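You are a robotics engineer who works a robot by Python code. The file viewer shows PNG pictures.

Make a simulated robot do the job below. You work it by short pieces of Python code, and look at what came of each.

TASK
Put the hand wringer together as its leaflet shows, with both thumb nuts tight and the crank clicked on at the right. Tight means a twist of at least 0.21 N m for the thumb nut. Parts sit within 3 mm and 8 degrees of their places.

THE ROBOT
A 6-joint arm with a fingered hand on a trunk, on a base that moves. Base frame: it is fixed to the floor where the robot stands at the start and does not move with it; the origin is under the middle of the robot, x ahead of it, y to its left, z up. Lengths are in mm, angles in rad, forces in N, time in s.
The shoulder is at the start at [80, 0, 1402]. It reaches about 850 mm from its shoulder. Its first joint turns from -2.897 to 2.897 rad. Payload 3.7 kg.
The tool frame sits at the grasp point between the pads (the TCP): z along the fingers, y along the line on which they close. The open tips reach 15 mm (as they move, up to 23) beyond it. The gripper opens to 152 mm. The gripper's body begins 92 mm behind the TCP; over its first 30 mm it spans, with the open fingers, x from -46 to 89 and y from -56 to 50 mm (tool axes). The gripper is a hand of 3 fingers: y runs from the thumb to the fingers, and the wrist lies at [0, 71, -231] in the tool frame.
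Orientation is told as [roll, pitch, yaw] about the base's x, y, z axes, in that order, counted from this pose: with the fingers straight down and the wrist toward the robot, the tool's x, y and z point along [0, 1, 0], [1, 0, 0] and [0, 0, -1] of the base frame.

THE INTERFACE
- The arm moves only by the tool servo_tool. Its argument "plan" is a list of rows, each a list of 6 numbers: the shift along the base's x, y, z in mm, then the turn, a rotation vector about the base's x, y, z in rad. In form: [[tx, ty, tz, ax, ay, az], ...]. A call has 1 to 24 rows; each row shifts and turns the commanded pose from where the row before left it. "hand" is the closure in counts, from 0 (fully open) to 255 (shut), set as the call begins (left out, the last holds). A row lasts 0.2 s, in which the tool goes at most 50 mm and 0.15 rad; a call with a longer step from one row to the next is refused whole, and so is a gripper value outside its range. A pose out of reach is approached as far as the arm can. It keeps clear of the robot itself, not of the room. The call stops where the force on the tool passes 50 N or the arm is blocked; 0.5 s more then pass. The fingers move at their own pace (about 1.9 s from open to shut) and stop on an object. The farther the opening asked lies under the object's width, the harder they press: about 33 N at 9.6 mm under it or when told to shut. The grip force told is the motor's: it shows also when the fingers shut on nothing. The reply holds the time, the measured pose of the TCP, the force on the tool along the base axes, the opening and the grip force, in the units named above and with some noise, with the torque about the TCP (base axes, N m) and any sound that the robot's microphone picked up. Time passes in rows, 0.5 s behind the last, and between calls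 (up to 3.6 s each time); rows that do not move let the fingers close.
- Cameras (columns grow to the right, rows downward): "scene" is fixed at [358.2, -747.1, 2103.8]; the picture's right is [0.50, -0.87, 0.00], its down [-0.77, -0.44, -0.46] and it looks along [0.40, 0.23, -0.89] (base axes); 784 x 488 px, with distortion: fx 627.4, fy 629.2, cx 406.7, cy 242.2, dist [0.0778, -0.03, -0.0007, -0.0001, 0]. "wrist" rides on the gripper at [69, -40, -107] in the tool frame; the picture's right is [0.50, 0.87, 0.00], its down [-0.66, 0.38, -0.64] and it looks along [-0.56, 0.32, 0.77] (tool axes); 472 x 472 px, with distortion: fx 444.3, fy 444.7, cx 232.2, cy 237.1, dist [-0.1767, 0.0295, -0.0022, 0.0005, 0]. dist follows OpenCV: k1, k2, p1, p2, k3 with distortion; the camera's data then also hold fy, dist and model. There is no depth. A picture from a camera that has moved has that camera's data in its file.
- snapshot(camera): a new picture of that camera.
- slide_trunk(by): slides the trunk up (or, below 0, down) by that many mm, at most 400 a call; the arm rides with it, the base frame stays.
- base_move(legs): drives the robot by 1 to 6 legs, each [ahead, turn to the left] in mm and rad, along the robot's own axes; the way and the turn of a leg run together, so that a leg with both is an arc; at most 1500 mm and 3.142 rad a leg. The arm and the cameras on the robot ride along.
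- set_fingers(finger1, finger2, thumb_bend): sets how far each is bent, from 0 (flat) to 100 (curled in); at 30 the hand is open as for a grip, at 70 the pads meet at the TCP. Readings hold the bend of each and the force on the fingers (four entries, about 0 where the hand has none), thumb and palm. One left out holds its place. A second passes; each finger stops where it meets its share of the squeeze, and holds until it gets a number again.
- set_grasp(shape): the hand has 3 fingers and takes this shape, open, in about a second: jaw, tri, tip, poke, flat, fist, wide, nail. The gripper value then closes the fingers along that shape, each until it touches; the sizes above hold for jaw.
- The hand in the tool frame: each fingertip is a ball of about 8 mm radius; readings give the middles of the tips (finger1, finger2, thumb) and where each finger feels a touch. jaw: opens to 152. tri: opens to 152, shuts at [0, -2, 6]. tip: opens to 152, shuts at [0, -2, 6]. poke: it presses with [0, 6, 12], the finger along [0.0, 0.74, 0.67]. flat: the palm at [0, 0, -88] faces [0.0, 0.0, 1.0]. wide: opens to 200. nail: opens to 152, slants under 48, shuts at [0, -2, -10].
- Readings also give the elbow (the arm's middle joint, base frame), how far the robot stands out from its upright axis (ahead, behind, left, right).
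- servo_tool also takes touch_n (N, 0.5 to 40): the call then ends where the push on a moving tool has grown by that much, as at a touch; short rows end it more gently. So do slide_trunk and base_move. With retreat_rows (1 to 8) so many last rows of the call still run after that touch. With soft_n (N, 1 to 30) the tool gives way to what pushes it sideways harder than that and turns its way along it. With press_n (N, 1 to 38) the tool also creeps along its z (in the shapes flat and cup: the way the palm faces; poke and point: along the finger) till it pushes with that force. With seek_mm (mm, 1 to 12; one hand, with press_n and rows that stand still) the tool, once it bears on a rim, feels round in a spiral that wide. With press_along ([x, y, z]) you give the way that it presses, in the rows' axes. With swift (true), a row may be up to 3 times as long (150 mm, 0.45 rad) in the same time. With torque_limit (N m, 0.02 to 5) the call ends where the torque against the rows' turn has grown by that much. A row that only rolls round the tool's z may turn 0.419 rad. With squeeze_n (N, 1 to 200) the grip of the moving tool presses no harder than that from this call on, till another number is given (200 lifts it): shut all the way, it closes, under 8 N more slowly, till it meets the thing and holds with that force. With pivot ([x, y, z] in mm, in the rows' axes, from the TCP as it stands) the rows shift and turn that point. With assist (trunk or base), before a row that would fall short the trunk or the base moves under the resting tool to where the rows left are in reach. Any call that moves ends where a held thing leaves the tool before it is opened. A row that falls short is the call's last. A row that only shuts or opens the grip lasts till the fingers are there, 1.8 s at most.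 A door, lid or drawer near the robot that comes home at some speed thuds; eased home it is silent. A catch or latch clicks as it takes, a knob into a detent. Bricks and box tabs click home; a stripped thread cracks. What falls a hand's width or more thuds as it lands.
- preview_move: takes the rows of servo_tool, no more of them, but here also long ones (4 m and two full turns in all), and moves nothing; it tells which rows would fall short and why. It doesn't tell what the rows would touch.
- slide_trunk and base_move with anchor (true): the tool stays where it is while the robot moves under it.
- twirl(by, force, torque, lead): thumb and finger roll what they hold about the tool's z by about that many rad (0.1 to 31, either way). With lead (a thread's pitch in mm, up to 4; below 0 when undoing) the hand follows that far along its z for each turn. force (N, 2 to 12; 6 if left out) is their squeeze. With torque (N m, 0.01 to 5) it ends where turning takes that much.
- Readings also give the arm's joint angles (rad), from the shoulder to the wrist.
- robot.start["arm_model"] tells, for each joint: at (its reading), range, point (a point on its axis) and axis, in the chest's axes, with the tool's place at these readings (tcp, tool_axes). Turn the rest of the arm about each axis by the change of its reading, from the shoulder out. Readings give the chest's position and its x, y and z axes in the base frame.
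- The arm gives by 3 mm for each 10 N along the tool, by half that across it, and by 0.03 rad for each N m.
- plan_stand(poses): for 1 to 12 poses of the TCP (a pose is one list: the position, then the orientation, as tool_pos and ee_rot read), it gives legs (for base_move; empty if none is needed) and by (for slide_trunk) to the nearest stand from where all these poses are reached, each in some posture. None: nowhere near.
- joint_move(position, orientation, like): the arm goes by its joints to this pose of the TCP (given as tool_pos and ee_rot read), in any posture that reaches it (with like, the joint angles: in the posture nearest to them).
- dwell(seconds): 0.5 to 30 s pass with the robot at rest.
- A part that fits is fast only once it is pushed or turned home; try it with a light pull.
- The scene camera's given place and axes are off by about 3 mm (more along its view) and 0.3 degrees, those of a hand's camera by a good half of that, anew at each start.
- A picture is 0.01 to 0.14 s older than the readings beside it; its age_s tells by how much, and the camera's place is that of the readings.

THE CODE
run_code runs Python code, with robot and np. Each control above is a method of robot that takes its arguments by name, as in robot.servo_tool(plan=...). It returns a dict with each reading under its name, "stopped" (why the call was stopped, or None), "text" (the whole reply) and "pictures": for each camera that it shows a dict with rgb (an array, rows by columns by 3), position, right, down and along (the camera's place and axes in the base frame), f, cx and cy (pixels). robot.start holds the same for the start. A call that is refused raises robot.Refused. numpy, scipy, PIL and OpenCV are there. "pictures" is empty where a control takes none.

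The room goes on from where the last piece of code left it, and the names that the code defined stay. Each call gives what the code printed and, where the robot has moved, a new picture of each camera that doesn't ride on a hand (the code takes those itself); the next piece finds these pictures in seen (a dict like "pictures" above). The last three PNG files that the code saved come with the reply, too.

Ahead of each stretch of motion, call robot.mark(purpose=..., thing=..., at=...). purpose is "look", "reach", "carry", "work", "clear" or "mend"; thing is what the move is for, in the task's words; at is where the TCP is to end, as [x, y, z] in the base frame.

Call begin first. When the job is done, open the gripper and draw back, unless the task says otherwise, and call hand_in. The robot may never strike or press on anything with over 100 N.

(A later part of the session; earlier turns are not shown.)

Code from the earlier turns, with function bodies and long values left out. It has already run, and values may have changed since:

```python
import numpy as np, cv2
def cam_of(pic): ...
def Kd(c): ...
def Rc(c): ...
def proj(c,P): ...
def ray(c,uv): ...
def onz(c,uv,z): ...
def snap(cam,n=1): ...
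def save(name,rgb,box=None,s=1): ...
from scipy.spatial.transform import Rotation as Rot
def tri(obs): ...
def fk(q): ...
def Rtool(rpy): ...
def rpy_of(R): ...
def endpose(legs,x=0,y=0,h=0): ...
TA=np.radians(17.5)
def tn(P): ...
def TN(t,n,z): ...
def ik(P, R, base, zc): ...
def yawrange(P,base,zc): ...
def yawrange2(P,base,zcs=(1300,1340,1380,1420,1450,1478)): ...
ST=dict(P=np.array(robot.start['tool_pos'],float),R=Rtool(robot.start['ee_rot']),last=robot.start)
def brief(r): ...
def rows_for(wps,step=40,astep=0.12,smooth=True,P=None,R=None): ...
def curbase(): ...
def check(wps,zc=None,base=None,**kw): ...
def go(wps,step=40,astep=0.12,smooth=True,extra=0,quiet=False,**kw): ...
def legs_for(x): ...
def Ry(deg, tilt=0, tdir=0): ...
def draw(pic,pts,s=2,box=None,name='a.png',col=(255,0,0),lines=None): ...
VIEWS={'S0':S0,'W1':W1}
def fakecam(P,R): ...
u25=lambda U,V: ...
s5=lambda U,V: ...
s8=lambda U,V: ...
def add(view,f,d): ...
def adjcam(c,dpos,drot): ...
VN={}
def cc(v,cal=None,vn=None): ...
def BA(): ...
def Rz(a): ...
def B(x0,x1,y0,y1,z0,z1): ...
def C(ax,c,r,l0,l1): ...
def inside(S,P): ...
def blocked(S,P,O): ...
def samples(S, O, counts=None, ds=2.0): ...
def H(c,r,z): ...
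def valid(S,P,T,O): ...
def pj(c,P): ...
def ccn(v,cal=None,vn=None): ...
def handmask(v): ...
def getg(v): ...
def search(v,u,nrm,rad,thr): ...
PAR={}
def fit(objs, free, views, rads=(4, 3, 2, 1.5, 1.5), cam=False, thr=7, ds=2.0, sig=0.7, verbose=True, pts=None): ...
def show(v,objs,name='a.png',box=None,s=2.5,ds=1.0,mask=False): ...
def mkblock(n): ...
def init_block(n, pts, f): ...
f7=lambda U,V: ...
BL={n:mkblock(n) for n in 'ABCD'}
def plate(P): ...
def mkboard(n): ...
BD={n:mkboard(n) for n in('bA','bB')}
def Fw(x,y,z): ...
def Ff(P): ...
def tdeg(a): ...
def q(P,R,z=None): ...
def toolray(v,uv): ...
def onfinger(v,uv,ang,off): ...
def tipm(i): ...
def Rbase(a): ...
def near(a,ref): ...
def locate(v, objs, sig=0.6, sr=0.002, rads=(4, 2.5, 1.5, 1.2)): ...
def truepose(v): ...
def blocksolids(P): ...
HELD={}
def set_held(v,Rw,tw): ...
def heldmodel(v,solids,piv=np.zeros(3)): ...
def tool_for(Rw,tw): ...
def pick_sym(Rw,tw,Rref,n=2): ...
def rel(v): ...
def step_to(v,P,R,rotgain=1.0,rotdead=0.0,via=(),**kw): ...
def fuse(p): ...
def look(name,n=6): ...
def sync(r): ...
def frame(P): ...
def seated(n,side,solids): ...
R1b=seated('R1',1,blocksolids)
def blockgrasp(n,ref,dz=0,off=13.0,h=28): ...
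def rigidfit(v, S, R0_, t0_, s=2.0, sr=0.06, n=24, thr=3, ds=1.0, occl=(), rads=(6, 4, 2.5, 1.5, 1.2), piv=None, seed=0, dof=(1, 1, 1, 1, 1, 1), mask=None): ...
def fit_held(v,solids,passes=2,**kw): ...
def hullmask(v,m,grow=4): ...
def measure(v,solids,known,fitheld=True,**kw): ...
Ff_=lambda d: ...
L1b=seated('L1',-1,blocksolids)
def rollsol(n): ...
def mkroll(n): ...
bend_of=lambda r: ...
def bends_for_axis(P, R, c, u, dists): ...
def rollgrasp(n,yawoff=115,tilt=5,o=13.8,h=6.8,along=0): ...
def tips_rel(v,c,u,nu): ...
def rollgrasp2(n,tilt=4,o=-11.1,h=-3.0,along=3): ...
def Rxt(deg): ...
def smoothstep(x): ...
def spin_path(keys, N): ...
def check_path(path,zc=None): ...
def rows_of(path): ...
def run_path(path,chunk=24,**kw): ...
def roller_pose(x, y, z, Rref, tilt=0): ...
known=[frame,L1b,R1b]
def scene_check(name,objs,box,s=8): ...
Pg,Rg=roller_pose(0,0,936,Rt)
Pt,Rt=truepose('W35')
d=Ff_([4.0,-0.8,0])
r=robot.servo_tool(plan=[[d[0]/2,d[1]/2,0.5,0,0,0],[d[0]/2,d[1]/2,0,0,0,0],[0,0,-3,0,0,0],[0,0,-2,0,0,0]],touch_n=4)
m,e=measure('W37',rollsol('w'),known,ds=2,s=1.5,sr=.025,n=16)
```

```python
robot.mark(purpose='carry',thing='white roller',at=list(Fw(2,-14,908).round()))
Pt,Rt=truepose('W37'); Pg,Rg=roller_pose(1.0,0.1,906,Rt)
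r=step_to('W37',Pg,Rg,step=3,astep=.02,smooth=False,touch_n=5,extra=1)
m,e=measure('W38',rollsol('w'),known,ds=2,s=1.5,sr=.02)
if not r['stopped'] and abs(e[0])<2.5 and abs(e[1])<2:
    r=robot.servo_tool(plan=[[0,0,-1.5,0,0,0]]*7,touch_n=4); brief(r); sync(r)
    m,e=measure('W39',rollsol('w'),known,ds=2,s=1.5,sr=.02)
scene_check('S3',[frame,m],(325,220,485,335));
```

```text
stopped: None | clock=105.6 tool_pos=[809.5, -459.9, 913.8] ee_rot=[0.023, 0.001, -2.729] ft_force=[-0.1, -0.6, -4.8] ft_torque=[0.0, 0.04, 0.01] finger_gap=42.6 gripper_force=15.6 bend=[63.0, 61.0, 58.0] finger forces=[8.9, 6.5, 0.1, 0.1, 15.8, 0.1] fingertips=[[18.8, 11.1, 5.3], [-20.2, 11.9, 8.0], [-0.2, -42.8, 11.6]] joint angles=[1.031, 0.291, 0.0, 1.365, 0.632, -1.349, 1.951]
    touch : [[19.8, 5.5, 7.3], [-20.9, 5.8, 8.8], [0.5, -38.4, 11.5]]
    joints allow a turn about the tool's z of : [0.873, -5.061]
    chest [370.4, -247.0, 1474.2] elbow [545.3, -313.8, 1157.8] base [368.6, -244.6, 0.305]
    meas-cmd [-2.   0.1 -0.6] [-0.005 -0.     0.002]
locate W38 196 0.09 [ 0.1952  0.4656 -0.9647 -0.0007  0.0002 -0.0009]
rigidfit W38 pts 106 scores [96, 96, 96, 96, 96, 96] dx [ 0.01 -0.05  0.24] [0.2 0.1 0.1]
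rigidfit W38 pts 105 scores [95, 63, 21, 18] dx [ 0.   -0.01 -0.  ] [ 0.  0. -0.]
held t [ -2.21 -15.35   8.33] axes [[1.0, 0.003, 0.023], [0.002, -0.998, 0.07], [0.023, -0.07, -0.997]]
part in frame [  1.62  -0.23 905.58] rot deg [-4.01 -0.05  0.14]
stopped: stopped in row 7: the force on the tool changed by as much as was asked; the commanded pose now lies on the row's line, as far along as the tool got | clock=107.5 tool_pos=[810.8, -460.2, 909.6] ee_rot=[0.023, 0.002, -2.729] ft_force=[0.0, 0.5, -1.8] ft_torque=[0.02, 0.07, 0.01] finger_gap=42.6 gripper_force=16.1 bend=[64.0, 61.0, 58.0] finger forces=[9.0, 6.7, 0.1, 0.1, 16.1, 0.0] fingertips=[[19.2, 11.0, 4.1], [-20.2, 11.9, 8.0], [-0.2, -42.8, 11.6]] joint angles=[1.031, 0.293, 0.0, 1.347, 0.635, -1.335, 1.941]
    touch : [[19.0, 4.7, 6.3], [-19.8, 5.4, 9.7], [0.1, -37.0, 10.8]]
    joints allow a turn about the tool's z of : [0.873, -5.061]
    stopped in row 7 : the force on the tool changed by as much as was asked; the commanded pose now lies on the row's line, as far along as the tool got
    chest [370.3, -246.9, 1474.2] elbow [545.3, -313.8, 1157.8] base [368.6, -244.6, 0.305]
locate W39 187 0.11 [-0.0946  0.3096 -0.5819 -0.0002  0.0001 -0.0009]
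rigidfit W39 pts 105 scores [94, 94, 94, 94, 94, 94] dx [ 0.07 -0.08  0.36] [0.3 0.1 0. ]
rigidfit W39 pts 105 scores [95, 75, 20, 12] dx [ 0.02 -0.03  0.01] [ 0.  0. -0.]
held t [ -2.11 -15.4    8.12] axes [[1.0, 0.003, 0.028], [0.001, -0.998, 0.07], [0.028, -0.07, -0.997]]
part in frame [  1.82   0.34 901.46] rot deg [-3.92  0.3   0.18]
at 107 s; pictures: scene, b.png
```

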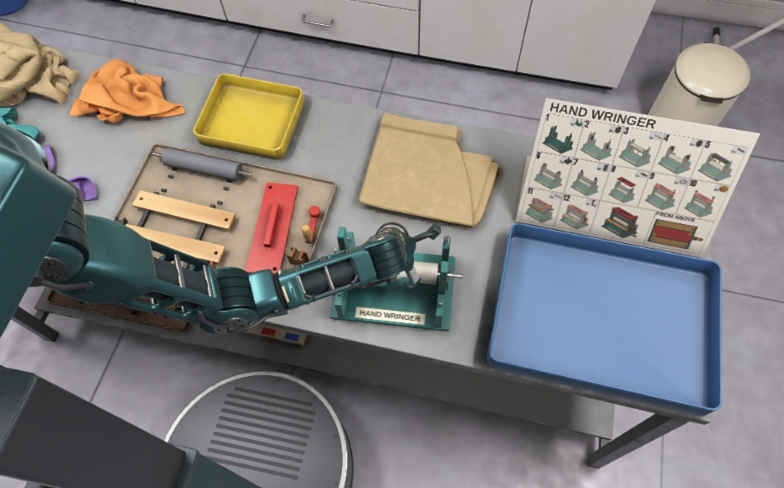

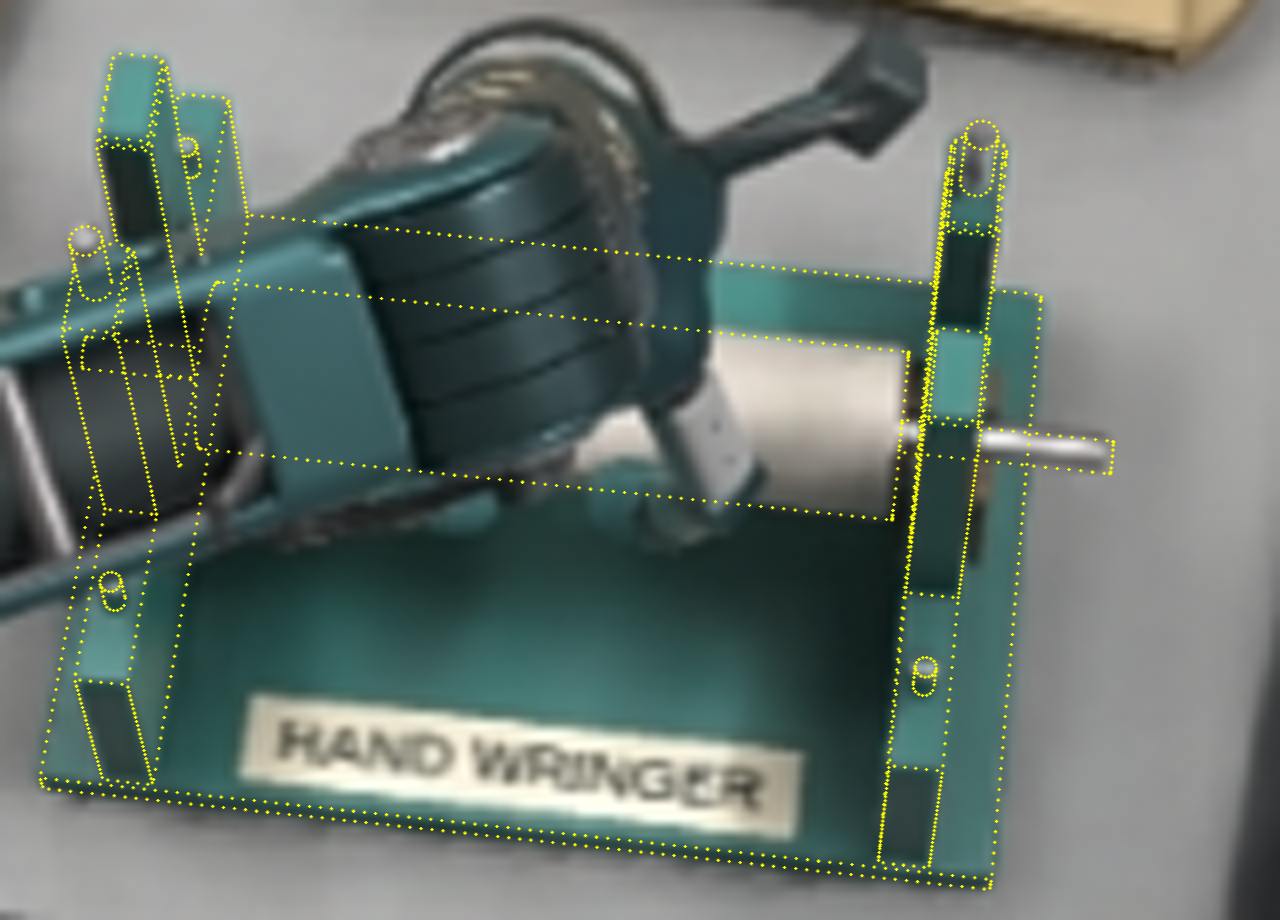

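```python
b,zc=curbase()
f=lambda P,R,z=None:(lambda o:'OUT' if not o else '%.2f/%d/q7 %.2f'%(o[0][1],o[0][3],o[0][0][6]))(ik(P,R,b,z or zc))
PB=np.array([PAR['Bx'],PAR['By'],0]); PD=np.array([PAR['Dx'],PAR['Dy'],0])
for y in (-8.7,-188.7,111.3,-128.7,-68.7):
    print('B',y,[f(PB+[0,0,z]+(Ry(y)[:,1]*12 if y in(-8.7,-188.7) else 0),Ry(y)) for z in(843,870,900,950)])
for y in (102,-138,-78):
    print('D',y,[f(PD+[0,0,z],Ry(y)) for z in(843,870,900,950)])
for s in(-1,1):
  for y in (95.8,35.8,-144.2,-204.2):
    print('post',s,y,[f(Fw(s*105,0,z),Ry(y)) for z in(1066,1040,945)])
```

```text
B -8.7 ['-0.00/571/q7 -0.16', '-0.13/553/q7 -0.17', '-0.26/533/q7 -0.19', '-0.45/502/q7 -0.23']
B -188.7 ['0.20/469/q7 2.80', '0.17/447/q7 2.83', '0.15/422/q7 2.85', '0.11/382/q7 2.89']
B 111.3 ['0.83/491/q7 -1.92', '0.75/470/q7 -1.99', '0.66/446/q7 -2.06', '0.50/409/q7 -2.17']
B -128.7 ['0.59/506/q7 1.60', '0.51/485/q7 1.67', '0.42/462/q7 1.74', '0.28/427/q7 1.86']
B -68.7 ['0.09/549/q7 0.76', '-0.01/530/q7 0.82', '-0.12/509/q7 0.89', '-0.28/477/q7 1.01']
D 102 ['0.27/476/q7 -1.22', '0.19/454/q7 -1.29', '0.10/429/q7 -1.36', '-0.05/390/q7 -1.50']
D -138 ['0.64/439/q7 2.36', '0.59/414/q7 2.41', '0.54/387/q7 2.47', '0.37/344/q7 2.55']
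D -78 ['0.38/469/q7 1.37', '0.30/446/q7 1.43', '0.21/422/q7 1.51', '0.07/382/q7 1.64']
post -1 95.8 ['0.19/361/q7 -2.48', '0.28/375/q7 -2.42', '0.58/434/q7 -2.23']
post -1 35.8 ['-0.31/424/q7 -1.74', '-0.25/436/q7 -1.64', '-0.01/487/q7 -1.36']
post -1 -144.2 ['-0.04/391/q7 2.11', '0.03/404/q7 2.03', '0.28/459/q7 1.79']
post -1 -204.2 ['0.09/343/q7 2.91', '0.11/357/q7 2.89', '0.19/418/q7 2.81']
post 1 95.8 ['0.38/502/q7 -2.63', '0.41/511/q7 -2.60', '0.55/556/q7 -2.46']
post 1 35.8 ['0.17/562/q7 -1.65', '0.24/571/q7 -1.59', 'OUT']
post 1 -144.2 ['0.16/565/q7 1.61', '0.22/573/q7 1.55', 'OUT']
post 1 -204.2 ['0.41/503/q7 2.59', '0.45/513/q7 2.56', '0.59/557/q7 2.41']
at 107 s; pictures: none, as the robot has not moved
```

```python
HELD.clear(); sync(ST['last']); P0=ST['P'].copy()
robot.mark(purpose='clear',thing='white roller',at=list((P0+[0,0,60]).round()))
r=robot.servo_tool(plan=[[0]*6],hand=125); brief(r); ST['last']=r
P,R=blockgrasp('B',np.radians(171.3)+TA,38,off=11.8,h=31.5); P=P+R[:,0]*0
wp=[(P0+[0,0,70],Ry(-176)),(TN(655,640,1055),Ry(-178)),(TN(570,660,1062),Ry(-182)),(TN(480,665,1030),Ry(-186)),(P+[0,0,70],R),(P,R)]
rows=check(wp,step=36); print(tn(P))
```

```text
stopped: None | clock=109.0 tool_pos=[809.9, -459.7, 909.4] ee_rot=[0.022, 0.003, -2.728] ft_force=[0.0, -0.4, 0.9] ft_torque=[0.0, -0.05, -0.01] finger_gap=78.7 gripper_force=0.0 bend=[50.0, 49.0, 49.0] finger forces=[0.0, 0.0, 0.0, 0.0, 0.0, 0.0] fingertips=[[40.7, 23.2, 6.2], [-41.6, 23.9, 6.5], [-0.4, -47.5, 6.9]] joint angles=[1.031, 0.29, 0.0, 1.349, 0.637, -1.333, 1.941]
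    mean force : [-0.03, -0.26, -0.35]
    joints allow a turn about the tool's z of : [0.873, -5.061]
    chest [370.7, -246.9, 1475.0] elbow [545.8, -310.6, 1158.2] base [368.6, -244.6, 0.305]
15 rows: ['0.68/519/q7 1.9', '0.63/508/q7 2.0', '0.53/488/q7 2.1', '0.43/466/q7 2.2', '0.34/440/q7 2.3', '0.27/416/q7 2.4', '0.28/394/q7 2.5', '0.29/374/q7 2.6', '0.33/359/q7 2.7', '0.27/349/q7 2.7', '0.18/342/q7 2.8', '0.15/355/q7 2.8', '0.12/372/q7 2.9', '0.12/395/q7 2.9', '0.14/422/q7 2.9', '0.16/437/q7 2.8']
[453. 655. 883.]
at 109 s; pictures: scene
```

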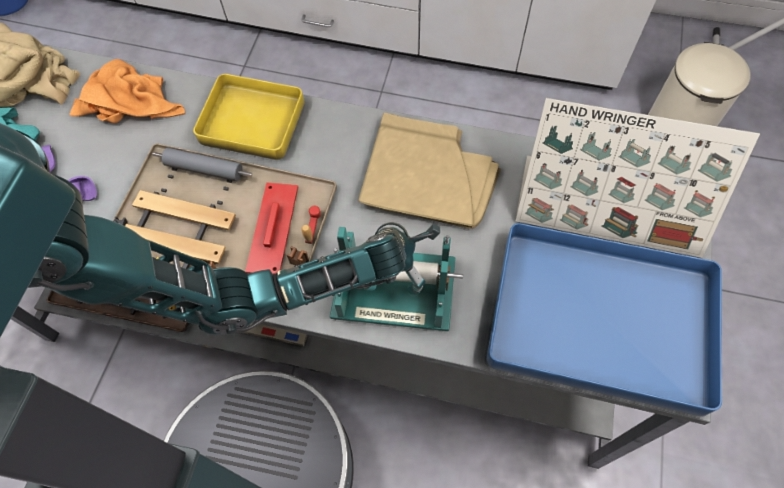

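```python
robot.mark(purpose='reach',thing='bearing block',at=list((P-[0,0,38]).round()))
r=go(wp,step=36,extra=1,squeeze_n=10)
r=robot.set_fingers(finger1=64.5,finger2=64.5,thumb_bend=55.5); brief(r); ST['last']=r
tray=[plate,BL['B'],BL['D'],*BD.values()]
look('W40'); Pt,Rt=locate('W40',tray); print('true-target',(R.T@(Pt-P)).round(2),Rot.from_matrix(Rt@R.T).as_rotvec().round(4))
show('W40',tray,'a.png',ds=2)
S=snap('scene',4); save('b.png',S['rgb'],(325,220,485,335),6)
```

```text
stopped: None | clock=112.4 tool_pos=[759.7, -234.1, 882.3] ee_rot=[-0.002, -0.006, -2.993] ft_force=[0.2, -0.3, 0.3] ft_torque=[-0.01, 0.03, 0.01] finger_gap=78.1 gripper_force=0.1 bend=[50.0, 49.0, 49.0] finger forces=[0.1, 0.0, 0.1, 0.0, 0.0, 0.0] fingertips=[[40.7, 23.2, 6.2], [-41.6, 23.9, 6.5], [-0.4, -47.5, 6.9]] joint angles=[0.398, -0.155, 0.0, 1.787, 0.187, -0.96, 2.848]
    joints allow a turn about the tool's z of : [0.0, -1.92]
    chest [370.8, -246.8, 1475.1] elbow [429.8, -224.6, 1130.5] base [368.6, -244.6, 0.305]
    meas-cmd [-1.4  0.4 -0.4] [ 0.001  0.006 -0.002]
stopped: None | clock=113.6 tool_pos=[759.6, -234.0, 882.7] ee_rot=[-0.002, -0.004, -2.993] ft_force=[0.0, -0.9, 0.0] ft_torque=[0.01, -0.04, 0.02] finger_gap=45.3 gripper_force=0.1 bend=[57.0, 57.0, 55.0] finger forces=[0.1, 0.0, 0.1, 0.0, 0.1, 0.1] fingertips=[[27.9, 16.2, 8.4], [-27.7, 15.4, 8.0], [0.3, -37.2, 6.4]] joint angles=[0.398, -0.155, 0.0, 1.791, 0.188, -0.962, 2.848]
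    mean force : [-0.04, -0.29, -0.17]
    chest [370.7, -246.8, 1475.0] elbow [429.8, -224.6, 1130.5] base [368.6, -244.6, 0.305]
locate W40 1027 0.22 [ 0.6596  0.872  -0.4087 -0.0002  0.0014  0.0018]
true-target [-0.75 -0.38  0.72] [ 0.0015  0.0044 -0.0006]
at 114 s; pictures: scene, a.png, b.png
```

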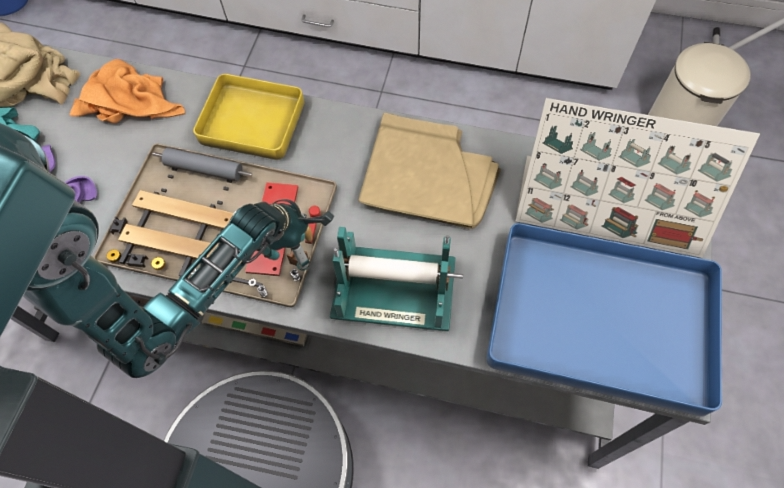

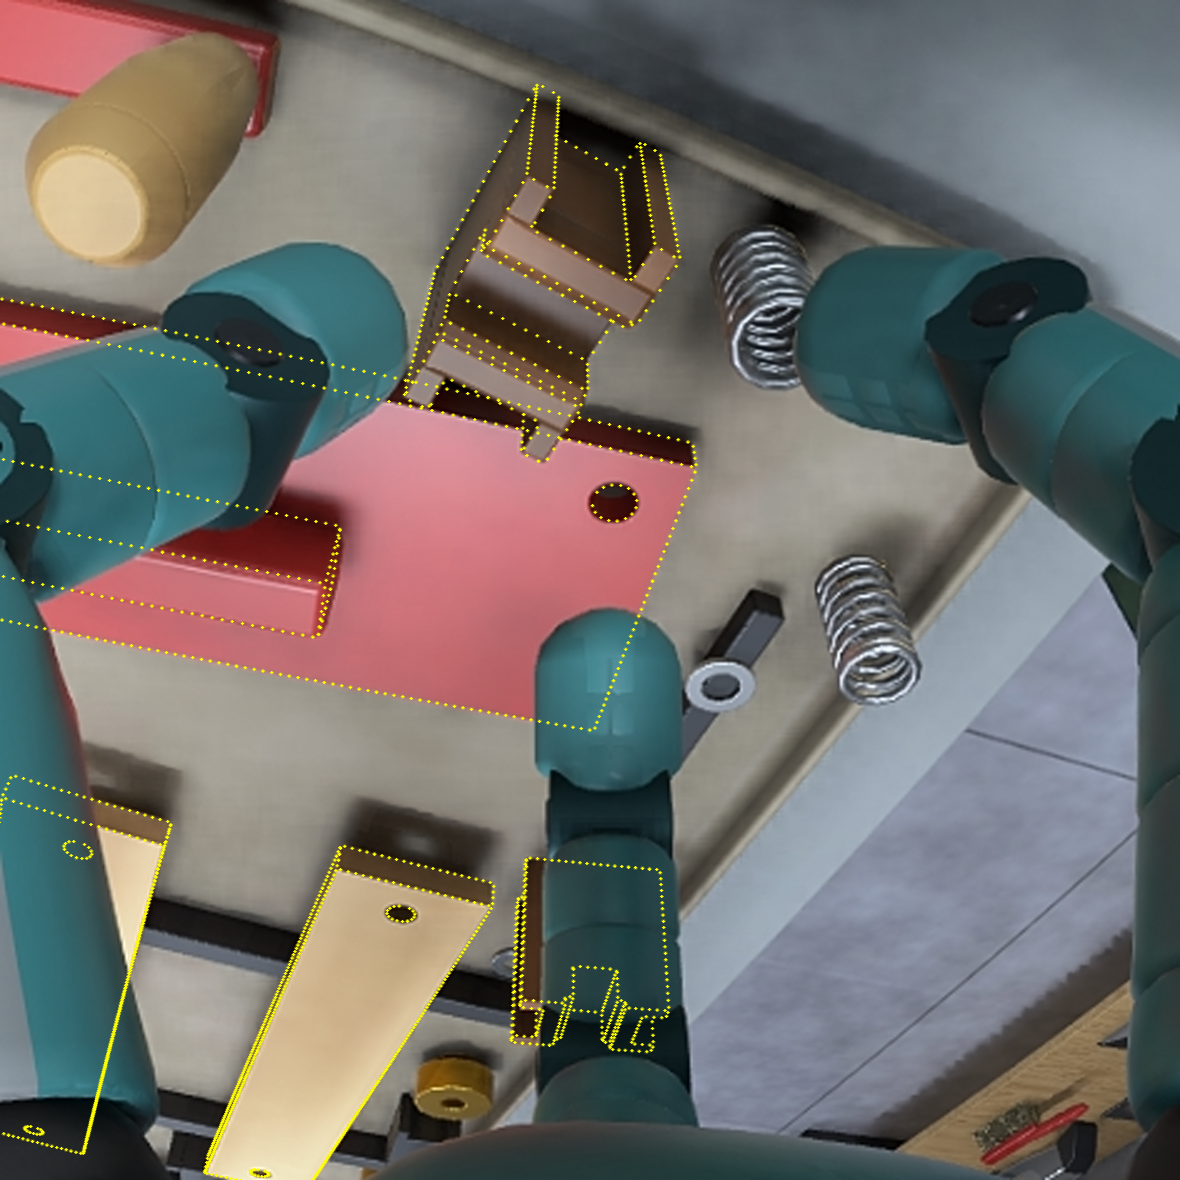

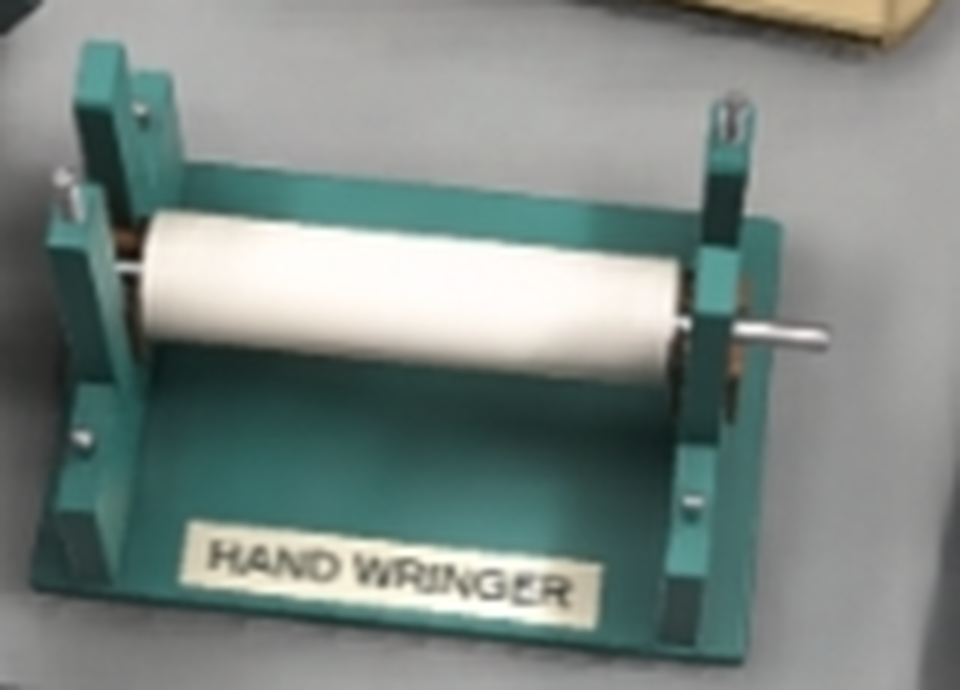

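```python
def mkseatroll(n):
    def m(P): return rollsol(n)(P),Rz(P['fa']+P[n+'sa']),Rz(P['fa'])@np.array([P[n+'sx'],P[n+'sy'],0])+[P['fx'],P['fy'],P[n+'sz']]
    return m
PAR.update(wsa=0,wsx=1.5,wsy=0,wsz=901.3); WS=mkseatroll('w')
VIEWS['S4']=snap('scene',12)
fit([(frame,None),(WS,None),(L1b,None),(R1b,None)],dict(wsx=2,wsy=1,wsz=1),['S4'],rads=(2,1.5,1.2),ds=1)
P,R=blockgrasp('B',np.radians(171.3)+TA,0,off=11.6,h=31.5)
Pt,Rt=truepose('W40'); ST['P'],ST['R']=Pt,Rt
r=go([(P+[0,0,22],Rt)],step=8,extra=1)
tp=np.array(r['fingertips'])
if abs(tp[0,0])<18.5 and abs(tp[1,0])<18.5:
    r=go([(P,Rt)],step=6,smooth=False,extra=1,touch_n=3)
look('W41'); Pt,Rt=locate('W41',tray); print('true-target',(R.T@(Pt-P)).round(2),Rot.from_matrix(Rt@R.T).as_rotvec().round(4)); show('W41',tray,'a.png',ds=2)
```

```text
n 2694 median|r| 0.29 wsx=0.9(0.2) wsy=0.7(0.4) wsz=902.0(0.9)
stopped: None | clock=114.5 tool_pos=[759.9, -235.2, 867.3] ee_rot=[-0.002, -0.004, -2.993] ft_force=[0.7, 1.1, -0.3] ft_torque=[0.0, 0.02, 0.02] finger_gap=34.9 gripper_force=0.1 bend=[64.0, 64.0, 55.0] finger forces=[0.0, 0.0, 0.0, 0.0, 0.0, 0.0] fingertips=[[16.9, 9.6, 5.8], [-16.3, 9.3, 6.3], [0.3, -37.2, 6.4]] joint angles=[0.401, -0.15, 0.0, 1.728, 0.199, -0.906, 2.833]
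    joints allow a turn about the tool's z of : [0.0, -1.92]
    chest [370.7, -246.8, 1475.0] elbow [430.7, -222.1, 1132.4] base [368.6, -244.6, 0.305]
    meas-cmd [-1.4 -0.7  0.6] [-0.    -0.    -0.001]
stopped: None | clock=115.8 tool_pos=[758.0, -235.9, 844.4] ee_rot=[-0.002, -0.006, -2.993] ft_force=[0.5, -0.3, -0.4] ft_torque=[0.0, -0.02, -0.04] finger_gap=34.9 gripper_force=0.0 bend=[64.0, 64.0, 55.0] finger forces=[0.0, 0.0, 0.1, 0.0, 0.0, 0.0] fingertips=[[16.9, 9.6, 5.8], [-16.3, 9.3, 6.3], [0.3, -37.2, 6.4]] joint angles=[0.407, -0.143, 0.0, 1.637, 0.216, -0.826, 2.805]
    joints allow a turn about the tool's z of : [0.0, -2.269]
    chest [370.8, -246.8, 1475.0] elbow [431.4, -216.5, 1132.8] base [368.6, -244.6, 0.305]
    meas-cmd [-3.3 -1.4 -0.3] [-0.     0.002 -0.001]
locate W41 661 0.22 [ 0.763   1.2706  0.2343  0.0011 -0.0004  0.0014]
true-target [ 0.47  1.53 -0.26] [ 0.0024  0.0049 -0.0009]
at 116 s; pictures: scene, a.png
```

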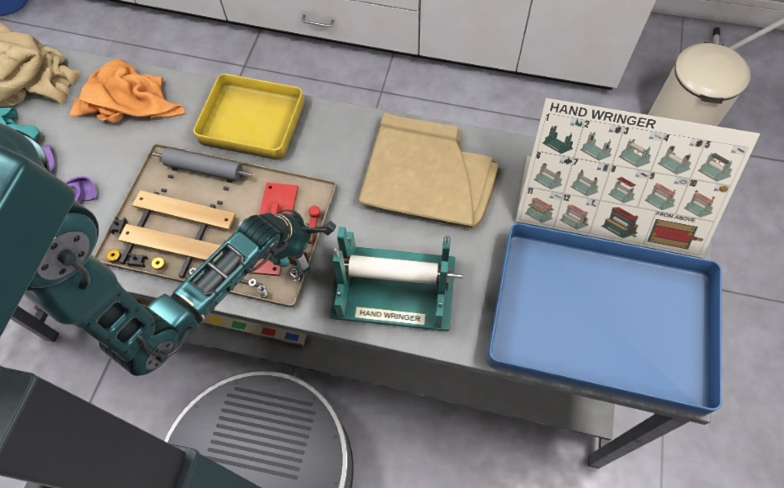

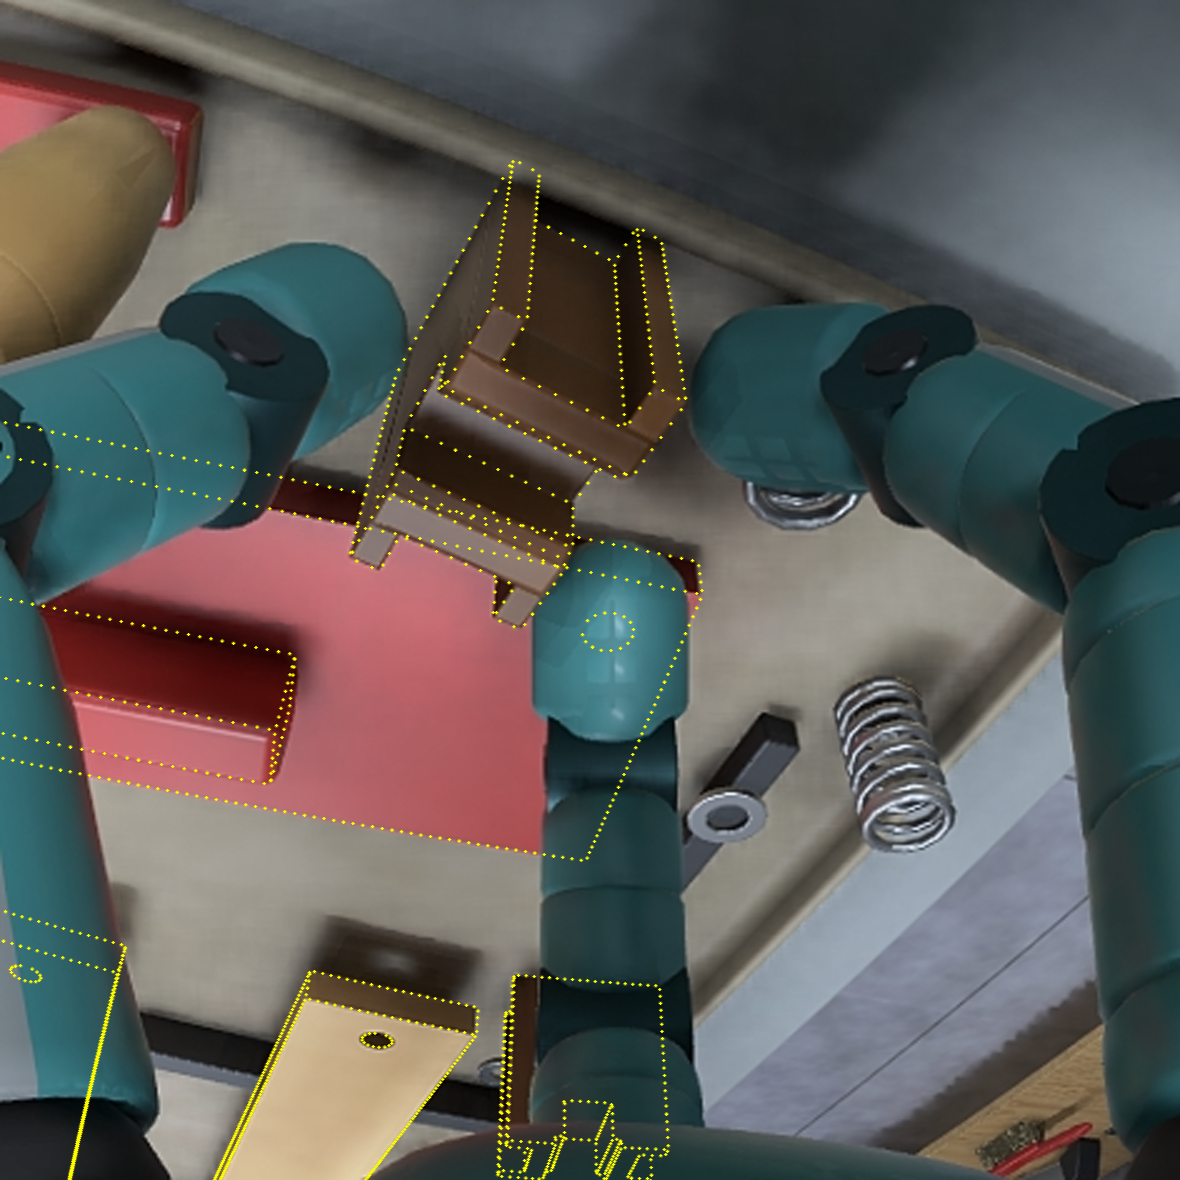

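```python
r=robot.set_fingers(finger1=66.5,finger2=66.5,thumb_bend=70); brief(r); ST['last']=r
r=robot.servo_tool(plan=[[0]*6]); brief(r); ST['last']=r
look('W42'); VN['W42']=VN['W41'].copy(); _,Rw,tw=BL['B'](PAR); set_held('W42',Rw,tw); m=fit_held('W42',blocksolids,n=12); show('W42',[m],'a.png',ds=2,s=2)
ST['P'],ST['R']=truepose('W41'); t0_,n0_,z0_=tn(ST['P'])
keys=[(0,t0_,n0_,z0_,-188.7,0),(.5,t0_,n0_,885,-188.7,0),(1.2,440,675,950,-165,0),(2.2,440,730,1000,-112,10),(3.2,490,775,1035,-60,30),(4.2,580,790,1060,-10,36),(5.2,670,765,1070,38,20),(6.2,740,710,1074,78,4),(7,770,664,1072,95.8,0)]
path=spin_path(keys,48); check_path(path); print(robot.preview_move(plan=rows_of(path[1::2]))['text'])
camp=[tn(P+R@np.array([80,-48,-100])).tolist() for P,R in path[:22:2]]; print(camp)
```

```text
stopped: None | clock=117.1 tool_pos=[758.7, -235.2, 846.2] ee_rot=[-0.003, 0.0, -2.994] ft_force=[0.6, 0.9, 1.0] ft_torque=[0.0, -0.04, 0.02] finger_gap=25.0 gripper_force=3.0 bend=[66.0, 66.0, 64.0] finger forces=[1.5, 1.3, 0.1, 0.1, 3.2, 0.0] fingertips=[[13.9, 7.1, 7.2], [-14.1, 7.7, 5.5], [0.6, -29.4, 10.7]] joint angles=[0.405, -0.143, 0.0, 1.639, 0.216, -0.826, 2.805]
    mean force : [-0.22, -0.02, 0.21]
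    touch : [[14.0, 0.7, 7.5], [-13.9, 0.2, 5.5], [0.0, -21.8, 11.5]]
    chest [370.7, -246.8, 1475.1] elbow [431.4, -216.5, 1132.8] base [368.6, -244.6, 0.305]
stopped: None | clock=117.4 tool_pos=[758.7, -235.1, 846.4] ee_rot=[-0.003, 0.0, -2.994] ft_force=[0.3, -0.1, 2.0] ft_torque=[0.05, -0.09, 0.01] finger_gap=23.9 gripper_force=5.8 bend=[66.0, 66.0, 65.0] finger forces=[2.9, 2.4, 0.0, 0.0, 5.9, 0.0] fingertips=[[13.7, 8.4, 6.1], [-13.9, 8.7, 6.3], [-0.9, -28.6, 12.0]] joint angles=[0.407, -0.143, 0.0, 1.641, 0.216, -0.826, 2.805]
    mean force : [0.21, 0.18, 1.4]
    touch : [[13.2, 1.0, 6.0], [-13.9, 0.4, 7.1], [0.0, -22.1, 11.3]]
    joints allow a turn about the tool's z of : [0.0, -2.269]
    chest [370.6, -246.8, 1475.1] elbow [431.4, -216.5, 1132.8] base [368.6, -244.6, 0.305]
rigidfit W42 pts 400 scores [216, 216, 216, 216, 127, 119] dx [-2.1  -0.3   1.29] [ 0.3  1.1 -0.2]
rigidfit W42 pts 382 scores [213, 98, 86, 81] dx [-0.05  0.05 -0.08] [-0.  -0.1  0. ]
held t [-0.39 -9.02 38.48] axes [[0.0, -1.0, 0.018], [-1.0, -0.0, -0.003], [0.003, -0.018, -1.0]]
['0.19/458/2.8', '0.18/449/2.8', '0.17/439/2.8', '0.17/428/2.8', '0.22/418/2.8', '0.31/410/2.7', '0.41/403/2.6', '0.51/400/2.5', '0.60/401/2.4', '0.52/405/2.3', '0.42/412/2.2', '0.33/421/2.1', '0.24/430/2.1', '0.16/439/2.0', '0.09/446/1.9', '0.02/452/1.8', '-0.04/457/1.7', '-0.09/460/1.5', '-0.13/460/1.4', '-0.16/458/1.2', '-0.18/454/1.1', '-0.20/449/0.9', '-0.22/445/0.7', '-0.23/442/0.5', '-0.23/441/0.3', '-0.22/441/0.1', '-0.21/444/-0.1', '-0.20/450/-0.3', '-0.18/458/-0.4', '-0.17/469/-0.6', '-0.15/484/-0.8', '-0.14/499/-1.0', '-0.11/514/-1.1', '-0.06/527/-1.3', '-0.01/536/-1.4', '0.04/543/-1.5', '0.10/547/-1.7', '0.16/547/-1.8', '0.21/545/-1.9', '0.26/540/-2.0', '0.32/533/-2.1', '0.36/527/-2.2', '0.40/520/-2.3',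 '0.44/514/-2.4', '0.47/508/-2.4', '0.50/502/-2.5', '0.44/497/-2.6', '0.38/492/-2.6'] max step 16.1 0.149
would fall short: row 9, 10, 11, 12, 13, 14, 15, 16, 17, 18, 19, 20, 21, 22, 23, 24 (row 9: joint 5 at its end (1 is at the shoulder); short by 19.0 mm and 0.244 rad; another posture of the arm reaches the last pose; with assist the robot looks for a place from which the rows are in reach)
fingertips at the last pose, as now bent (base frame): [[848.0, -533.0, 1067.0], [874.0, -522.0, 1066.0], [875.0, -560.0, 1061.0]]
[[539.0, 689.0, 956.0], [539.0, 689.0, 980.0], [533.0, 698.0, 1007.0], [516.0, 725.0, 1036.0], [499.0, 752.0, 1057.0], [476.0, 784.0, 1071.0], [445.0, 812.0, 1082.0], [411.0, 828.0, 1090.0], [384.0, 833.0, 1095.0], [369.0, 827.0, 1096.0], [367.0, 810.0, 1096.0]]
at 117 s; pictures: scene, a.png
```

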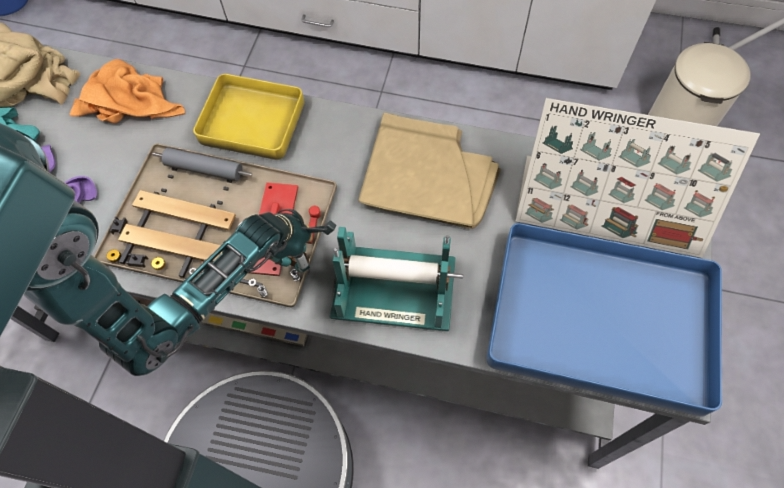

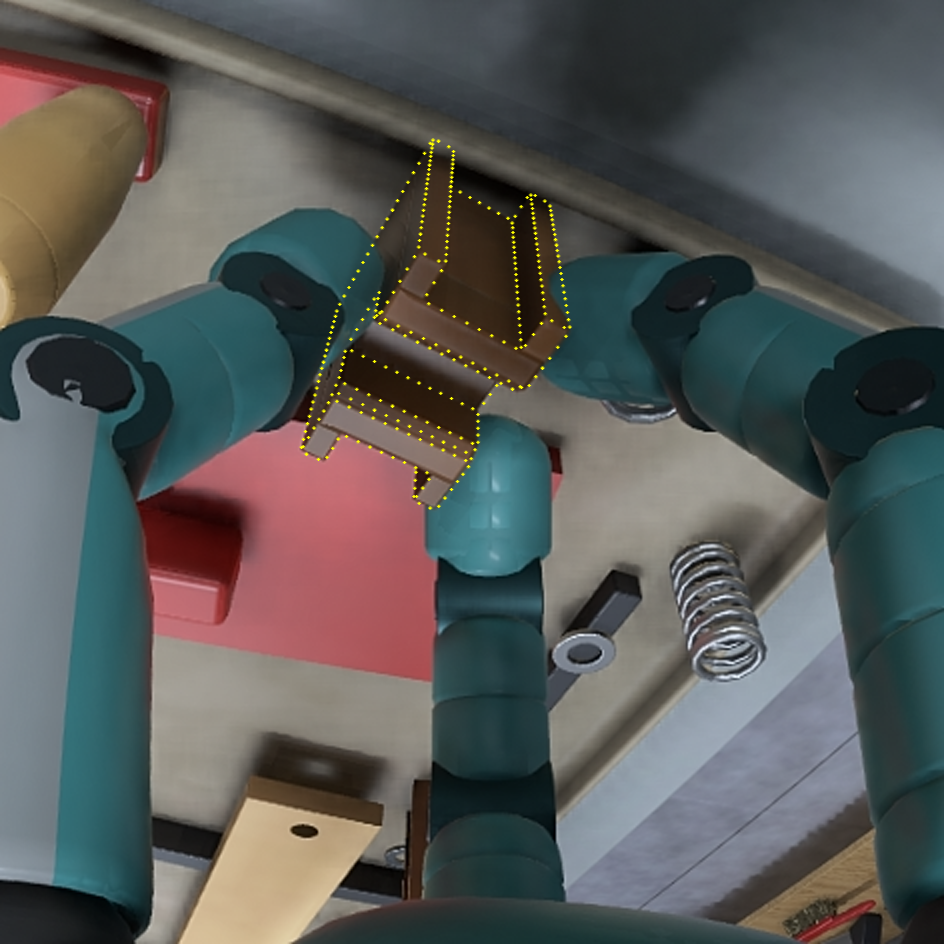

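```python
def hand_pts(tips=None):
    pts=[(np.array([0,0,-112.]),52),(np.array([69,-40,-107.]),20),(np.array([45,-26,-110.]),16),(np.array([0,26,-177.]),45),(np.array([0,71,-231.]),55)]
    tips=np.array(ST['last']['fingertips']) if tips is None else tips
    for tip in tips:
        a=np.array([tip[0],tip[1],0.]); r=np.linalg.norm(a); a/=r
        pts+=[(tip,9),(a*(r+14)+[0,0,-13],10),(a*(r*.62+38)+[0,0,-43],12),(a*(r*.3+42)+[0,0,-68],13)]
    return pts
def box_dist(S,Q):
    d=np.full(len(Q),1e9)
    for s in S:
        if s[0]=='b': d=np.minimum(d,np.linalg.norm(np.maximum(np.maximum(s[1]-Q,Q-s[2]),0),axis=1))
        elif s[0]=='c':
            o=[i for i in range(3) if i!=s[1]]; d=np.minimum(d,np.hypot(np.maximum(np.linalg.norm(Q[:,o]-s[2],axis=1)-s[3],0),np.maximum(np.maximum(s[4]-Q[:,s[1]],Q[:,s[1]]-s[5]),0)))
    return d
def clearance(path,objs,extra=(),tips=None):
    pts=hand_pts(tips)+list(extra); L=np.array([p for p,_ in pts]); rad=np.array([r for _,r in pts]); out=[]
    ms=[m(PAR) for m in objs]
    for P,R in path:
        Q=P+L@R.T; d=np.min([box_dist(S,(Q-t)@Rm) for S,Rm,t in ms],0)-rad; out.append('%d(%d)'%(d.min(),d.argmin()))
    print('clear',' '.join(out))
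keys=[(0,t0_,n0_,z0_,-188.7,0),(.5,t0_,n0_,885,-188.7,0),(1.2,438,680,925,-165,0),(2.2,440,745,930,-112,14),(3.2,460,800,930,-60,32),(4.2,510,820,940,-10,36),(5.2,600,805,985,38,22),(6.2,700,750,1055,76,6),(7,770,664,1072,95.8,0)]
path=spin_path(keys,50); check_path(path); print(robot.preview_move(plan=rows_of(path[2::3]+path[-1:]))['text'])
clearance(path,[frame,WS],[(np.array([0,-10,25.]),25)])
```

```text
['0.19/458/2.8', '0.18/448/2.8', '0.17/439/2.8', '0.17/431/2.8', '0.21/424/2.8', '0.29/419/2.7', '0.39/417/2.6', '0.50/419/2.5', '0.60/424/2.4', '0.68/433/2.3', '0.60/444/2.2', '0.53/456/2.1', '0.46/469/2.0', '0.40/481/1.9', '0.35/492/1.8', '0.31/501/1.7', '0.28/508/1.6', '0.26/515/1.5', '0.25/519/1.4', '0.24/521/1.3', '0.24/521/1.2', '0.24/520/1.0', '0.23/518/0.9', '0.22/515/0.8', '0.22/513/0.6', '0.22/511/0.5', '0.22/510/0.3', '0.22/510/0.1', '0.22/511/-0.0', '0.23/513/-0.2', '0.22/517/-0.4', '0.21/524/-0.5', '0.19/532/-0.7', '0.18/541/-0.8', '0.19/549/-1.0', '0.20/557/-1.1', '0.22/562/-1.3', '0.24/566/-1.4', '0.26/567/-1.5', '0.27/565/-1.6', '0.29/560/-1.7', '0.31/554/-1.8', '0.33/547/-2.0', '0.36/540/-2.1', '0.40/533/-2.2', '0.43/525/-2.3', '0.46/516/-2.4', '0.48/507/-2.4', '0.47/499/-2.5', '0.38/492/-2.6'] max step 21.4 0.146
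every row is in reach
fingertips at the last pose, as now bent (base frame): [[848.0, -533.0, 1067.0], [874.0, -522.0, 1066.0], [875.0, -560.0, 1061.0]]
clear 16(1) 16(1) 16(1) 16(1) 23(1) 36(1) 53(1) 68(7) 66(7) 65(7) 69(7) 77(7) 88(7) 99(17) 99(17) 99(17) 98(17) 98(17) 97(17) 97(17) 97(17) 97(17) 97(17) 97(17) 97(17) 96(17) 89(0) 77(0) 65(0) 54(0) 45(0) 41(0) 43(0) 45(1) 38(1) 43(1) 53(1) 70(1) 91(1) 92(15) 84(15) 77(15) 74(15) 65(14) 52(17) 37(17) 20(17) 5(17) 0(17) 4(17)
at 117 s; pictures: scene
```

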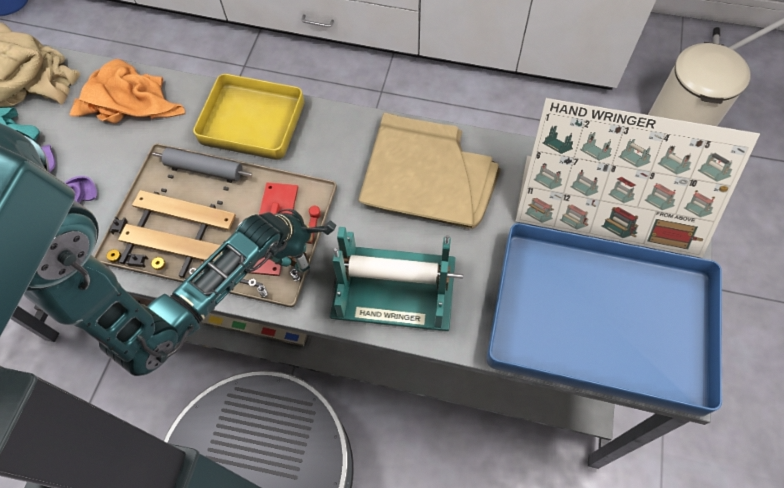

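```python
robot.mark(purpose='carry',thing='bearing block',at=list(Fw(94,0,946).round()))
r=run_path(path,17); brief(r)
known=[frame,WS,L1b,R1b]
m,e=measure('W43',blocksolids,known,n=16,s=1.5,sr=.05); show('W43',[frame,m],'a.png',ds=2,s=2)
```

```text
row 17 err [ 0.8  0.6 -0.1] F [-0.4, -0.5, 0.2] fingers [2.7, 2.5, 0.0, 0.0, 5.2, 0.1] [[14.2, 2.1, 6.3], [-14.5, 1.0, 7.5], [0.1, -21.9, 10.2]]
  row 34 err [-0.2 -1.2  1. ] F [-0.3, -1.0, 0.3] fingers [2.5, 2.3, 0.0, 0.1, 5.1, 0.1] [[14.1, 0.4, 5.3], [-14.2, 1.9, 8.0], [-0.1, -21.9, 11.6]]
  row 51 err [ 0.5 -0.9  0.8] F [0.7, 0.7, -0.5] fingers [2.7, 2.4, 0.0, 0.0, 5.0, 0.1] [[13.4, 1.1, 6.5], [-13.7, 2.3, 7.8], [0.2, -22.3, 10.0]]
stopped: None | clock=128.9 tool_pos=[864.3, -535.0, 1072.8] ee_rot=[-0.001, 0.01, 1.979] ft_force=[0.7, 0.7, -0.5] ft_torque=[0.02, 0.02, -0.04] finger_gap=23.4 gripper_force=5.4 bend=[66.0, 66.0, 65.0] finger forces=[2.7, 2.4, 0.0, 0.0, 5.0, 0.1] fingertips=[[13.7, 8.4, 6.1], [-13.9, 8.7, 6.3], [-0.9, -28.6, 12.0]] joint angles=[0.871, 0.571, 0.0, 1.508, -0.377, -1.47, -2.623]
    touch : [[13.4, 1.1, 6.5], [-13.7, 2.3, 7.8], [0.2, -22.3, 10.0]]
    joints allow a turn about the tool's z of : [1.222, -0.349]
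    chest [371.0, -246.8, 1475.0] elbow [625.4, -337.5, 1204.2] base [368.6, -244.6, 0.305]
locate W43 832 0.22 [-0.8245  0.2312 -1.0257 -0.0001  0.0012 -0.003 ]
rigidfit W43 pts 376 scores [260, 260, 260, 260, 260, 260] dx [-0.15  0.55 -0.71] [ 1.9  3.6 -0. ]
rigidfit W43 pts 375 scores [259, 258, 127, 62] dx [ 0.02  0.03 -0.05] [ 0. -0.  0.]
held t [ 0.63 -7.02 39.49] axes [[0.002, -0.997, 0.072], [-0.999, 0.001, 0.041], [-0.041, -0.072, -0.997]]
part in frame [ 101.18    3.35 1032.06] rot deg [-2.34  3.61 -0.11]
at 129 s; pictures: scene, a.png
```

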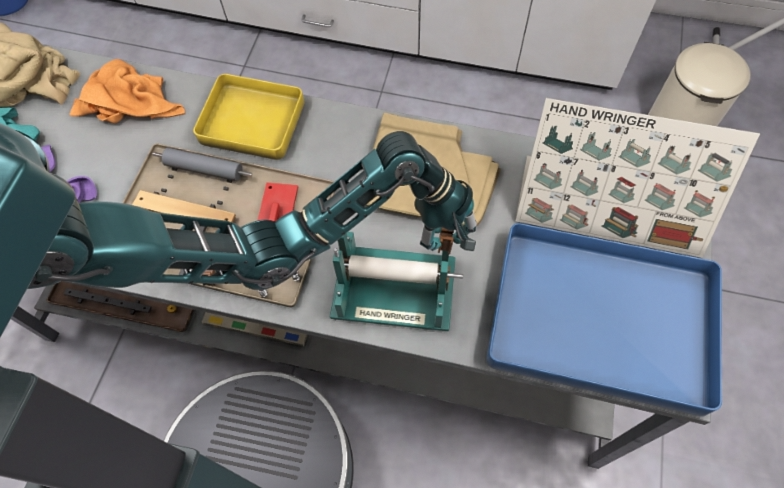

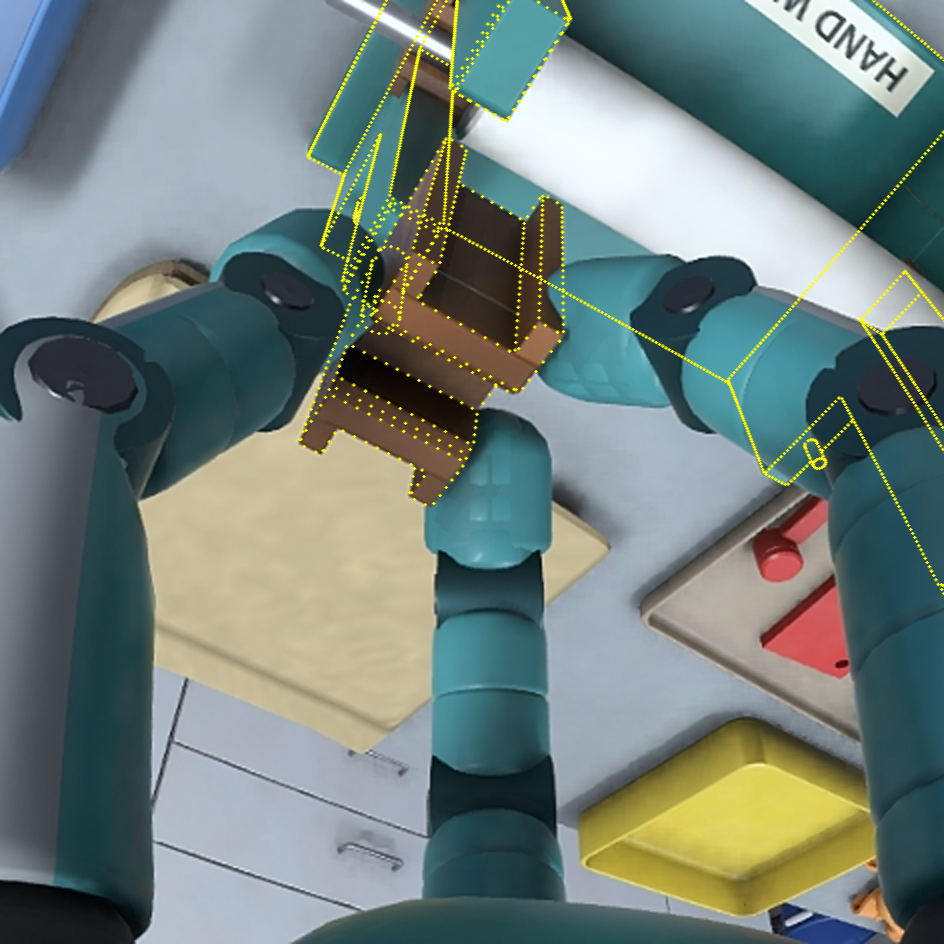

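```python
Pg,Rg=pick_sym(Rz(PAR['fa']),Fw(PAR['X'],0,1004),Ry(96))
r=step_to('W43',Pg,Rg,via=[(Pg+[0,0,24],Rg)],step=8,astep=.04,extra=1,touch_n=4)
m,e=measure('W44',blocksolids,known)
```

```text
stopped: None | clock=130.8 tool_pos=[860.5, -538.3, 1044.1] ee_rot=[-0.04, 0.07, 1.977] ft_force=[0.6, 0.0, -0.8] ft_torque=[-0.03, 0.01, 0.02] finger_gap=23.4 gripper_force=5.1 bend=[66.0, 66.0, 66.0] finger forces=[2.6, 2.5, 0.1, 0.0, 5.1, 0.1] fingertips=[[13.7, 8.4, 6.1], [-13.9, 8.7, 6.3], [-0.9, -28.6, 12.0]] joint angles=[0.88, 0.485, 0.0, 1.529, -0.384, -1.34, -2.58]
    touch : [[14.0, 1.0, 5.6], [-13.9, 1.7, 8.1], [-0.2, -22.3, 11.2]]
    joints allow a turn about the tool's z of : [1.396, -0.349]
    chest [370.9, -247.0, 1475.0] elbow [606.2, -323.5, 1188.1] base [368.6, -244.6, 0.305]
    meas-cmd [-0.4  0.6  1.2] [0.002 0.002 0.001]
locate W44 646 0.24 [-0.4591  0.2094 -0.991   0.001   0.0006 -0.0029]
rigidfit W44 pts 375 scores [259, 259, 259, 259, 259, 259] dx [ 0.02  0.05 -0.08] [ 0.1  0.1 -0. ]
rigidfit W44 pts 374 scores [259, 258, 258, 55] dx [-0. -0.  0.] [ 0. -0. -0.]
held t [ 0.59 -6.92 39.56] axes [[0.003, -0.997, 0.075], [-0.999, 0.0, 0.041], [-0.041, -0.075, -0.996]]
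part in frame [ 104.69    0.16 1004.33] rot deg [-0.15  0.31 -0.15]
at 131 s; pictures: scene
```

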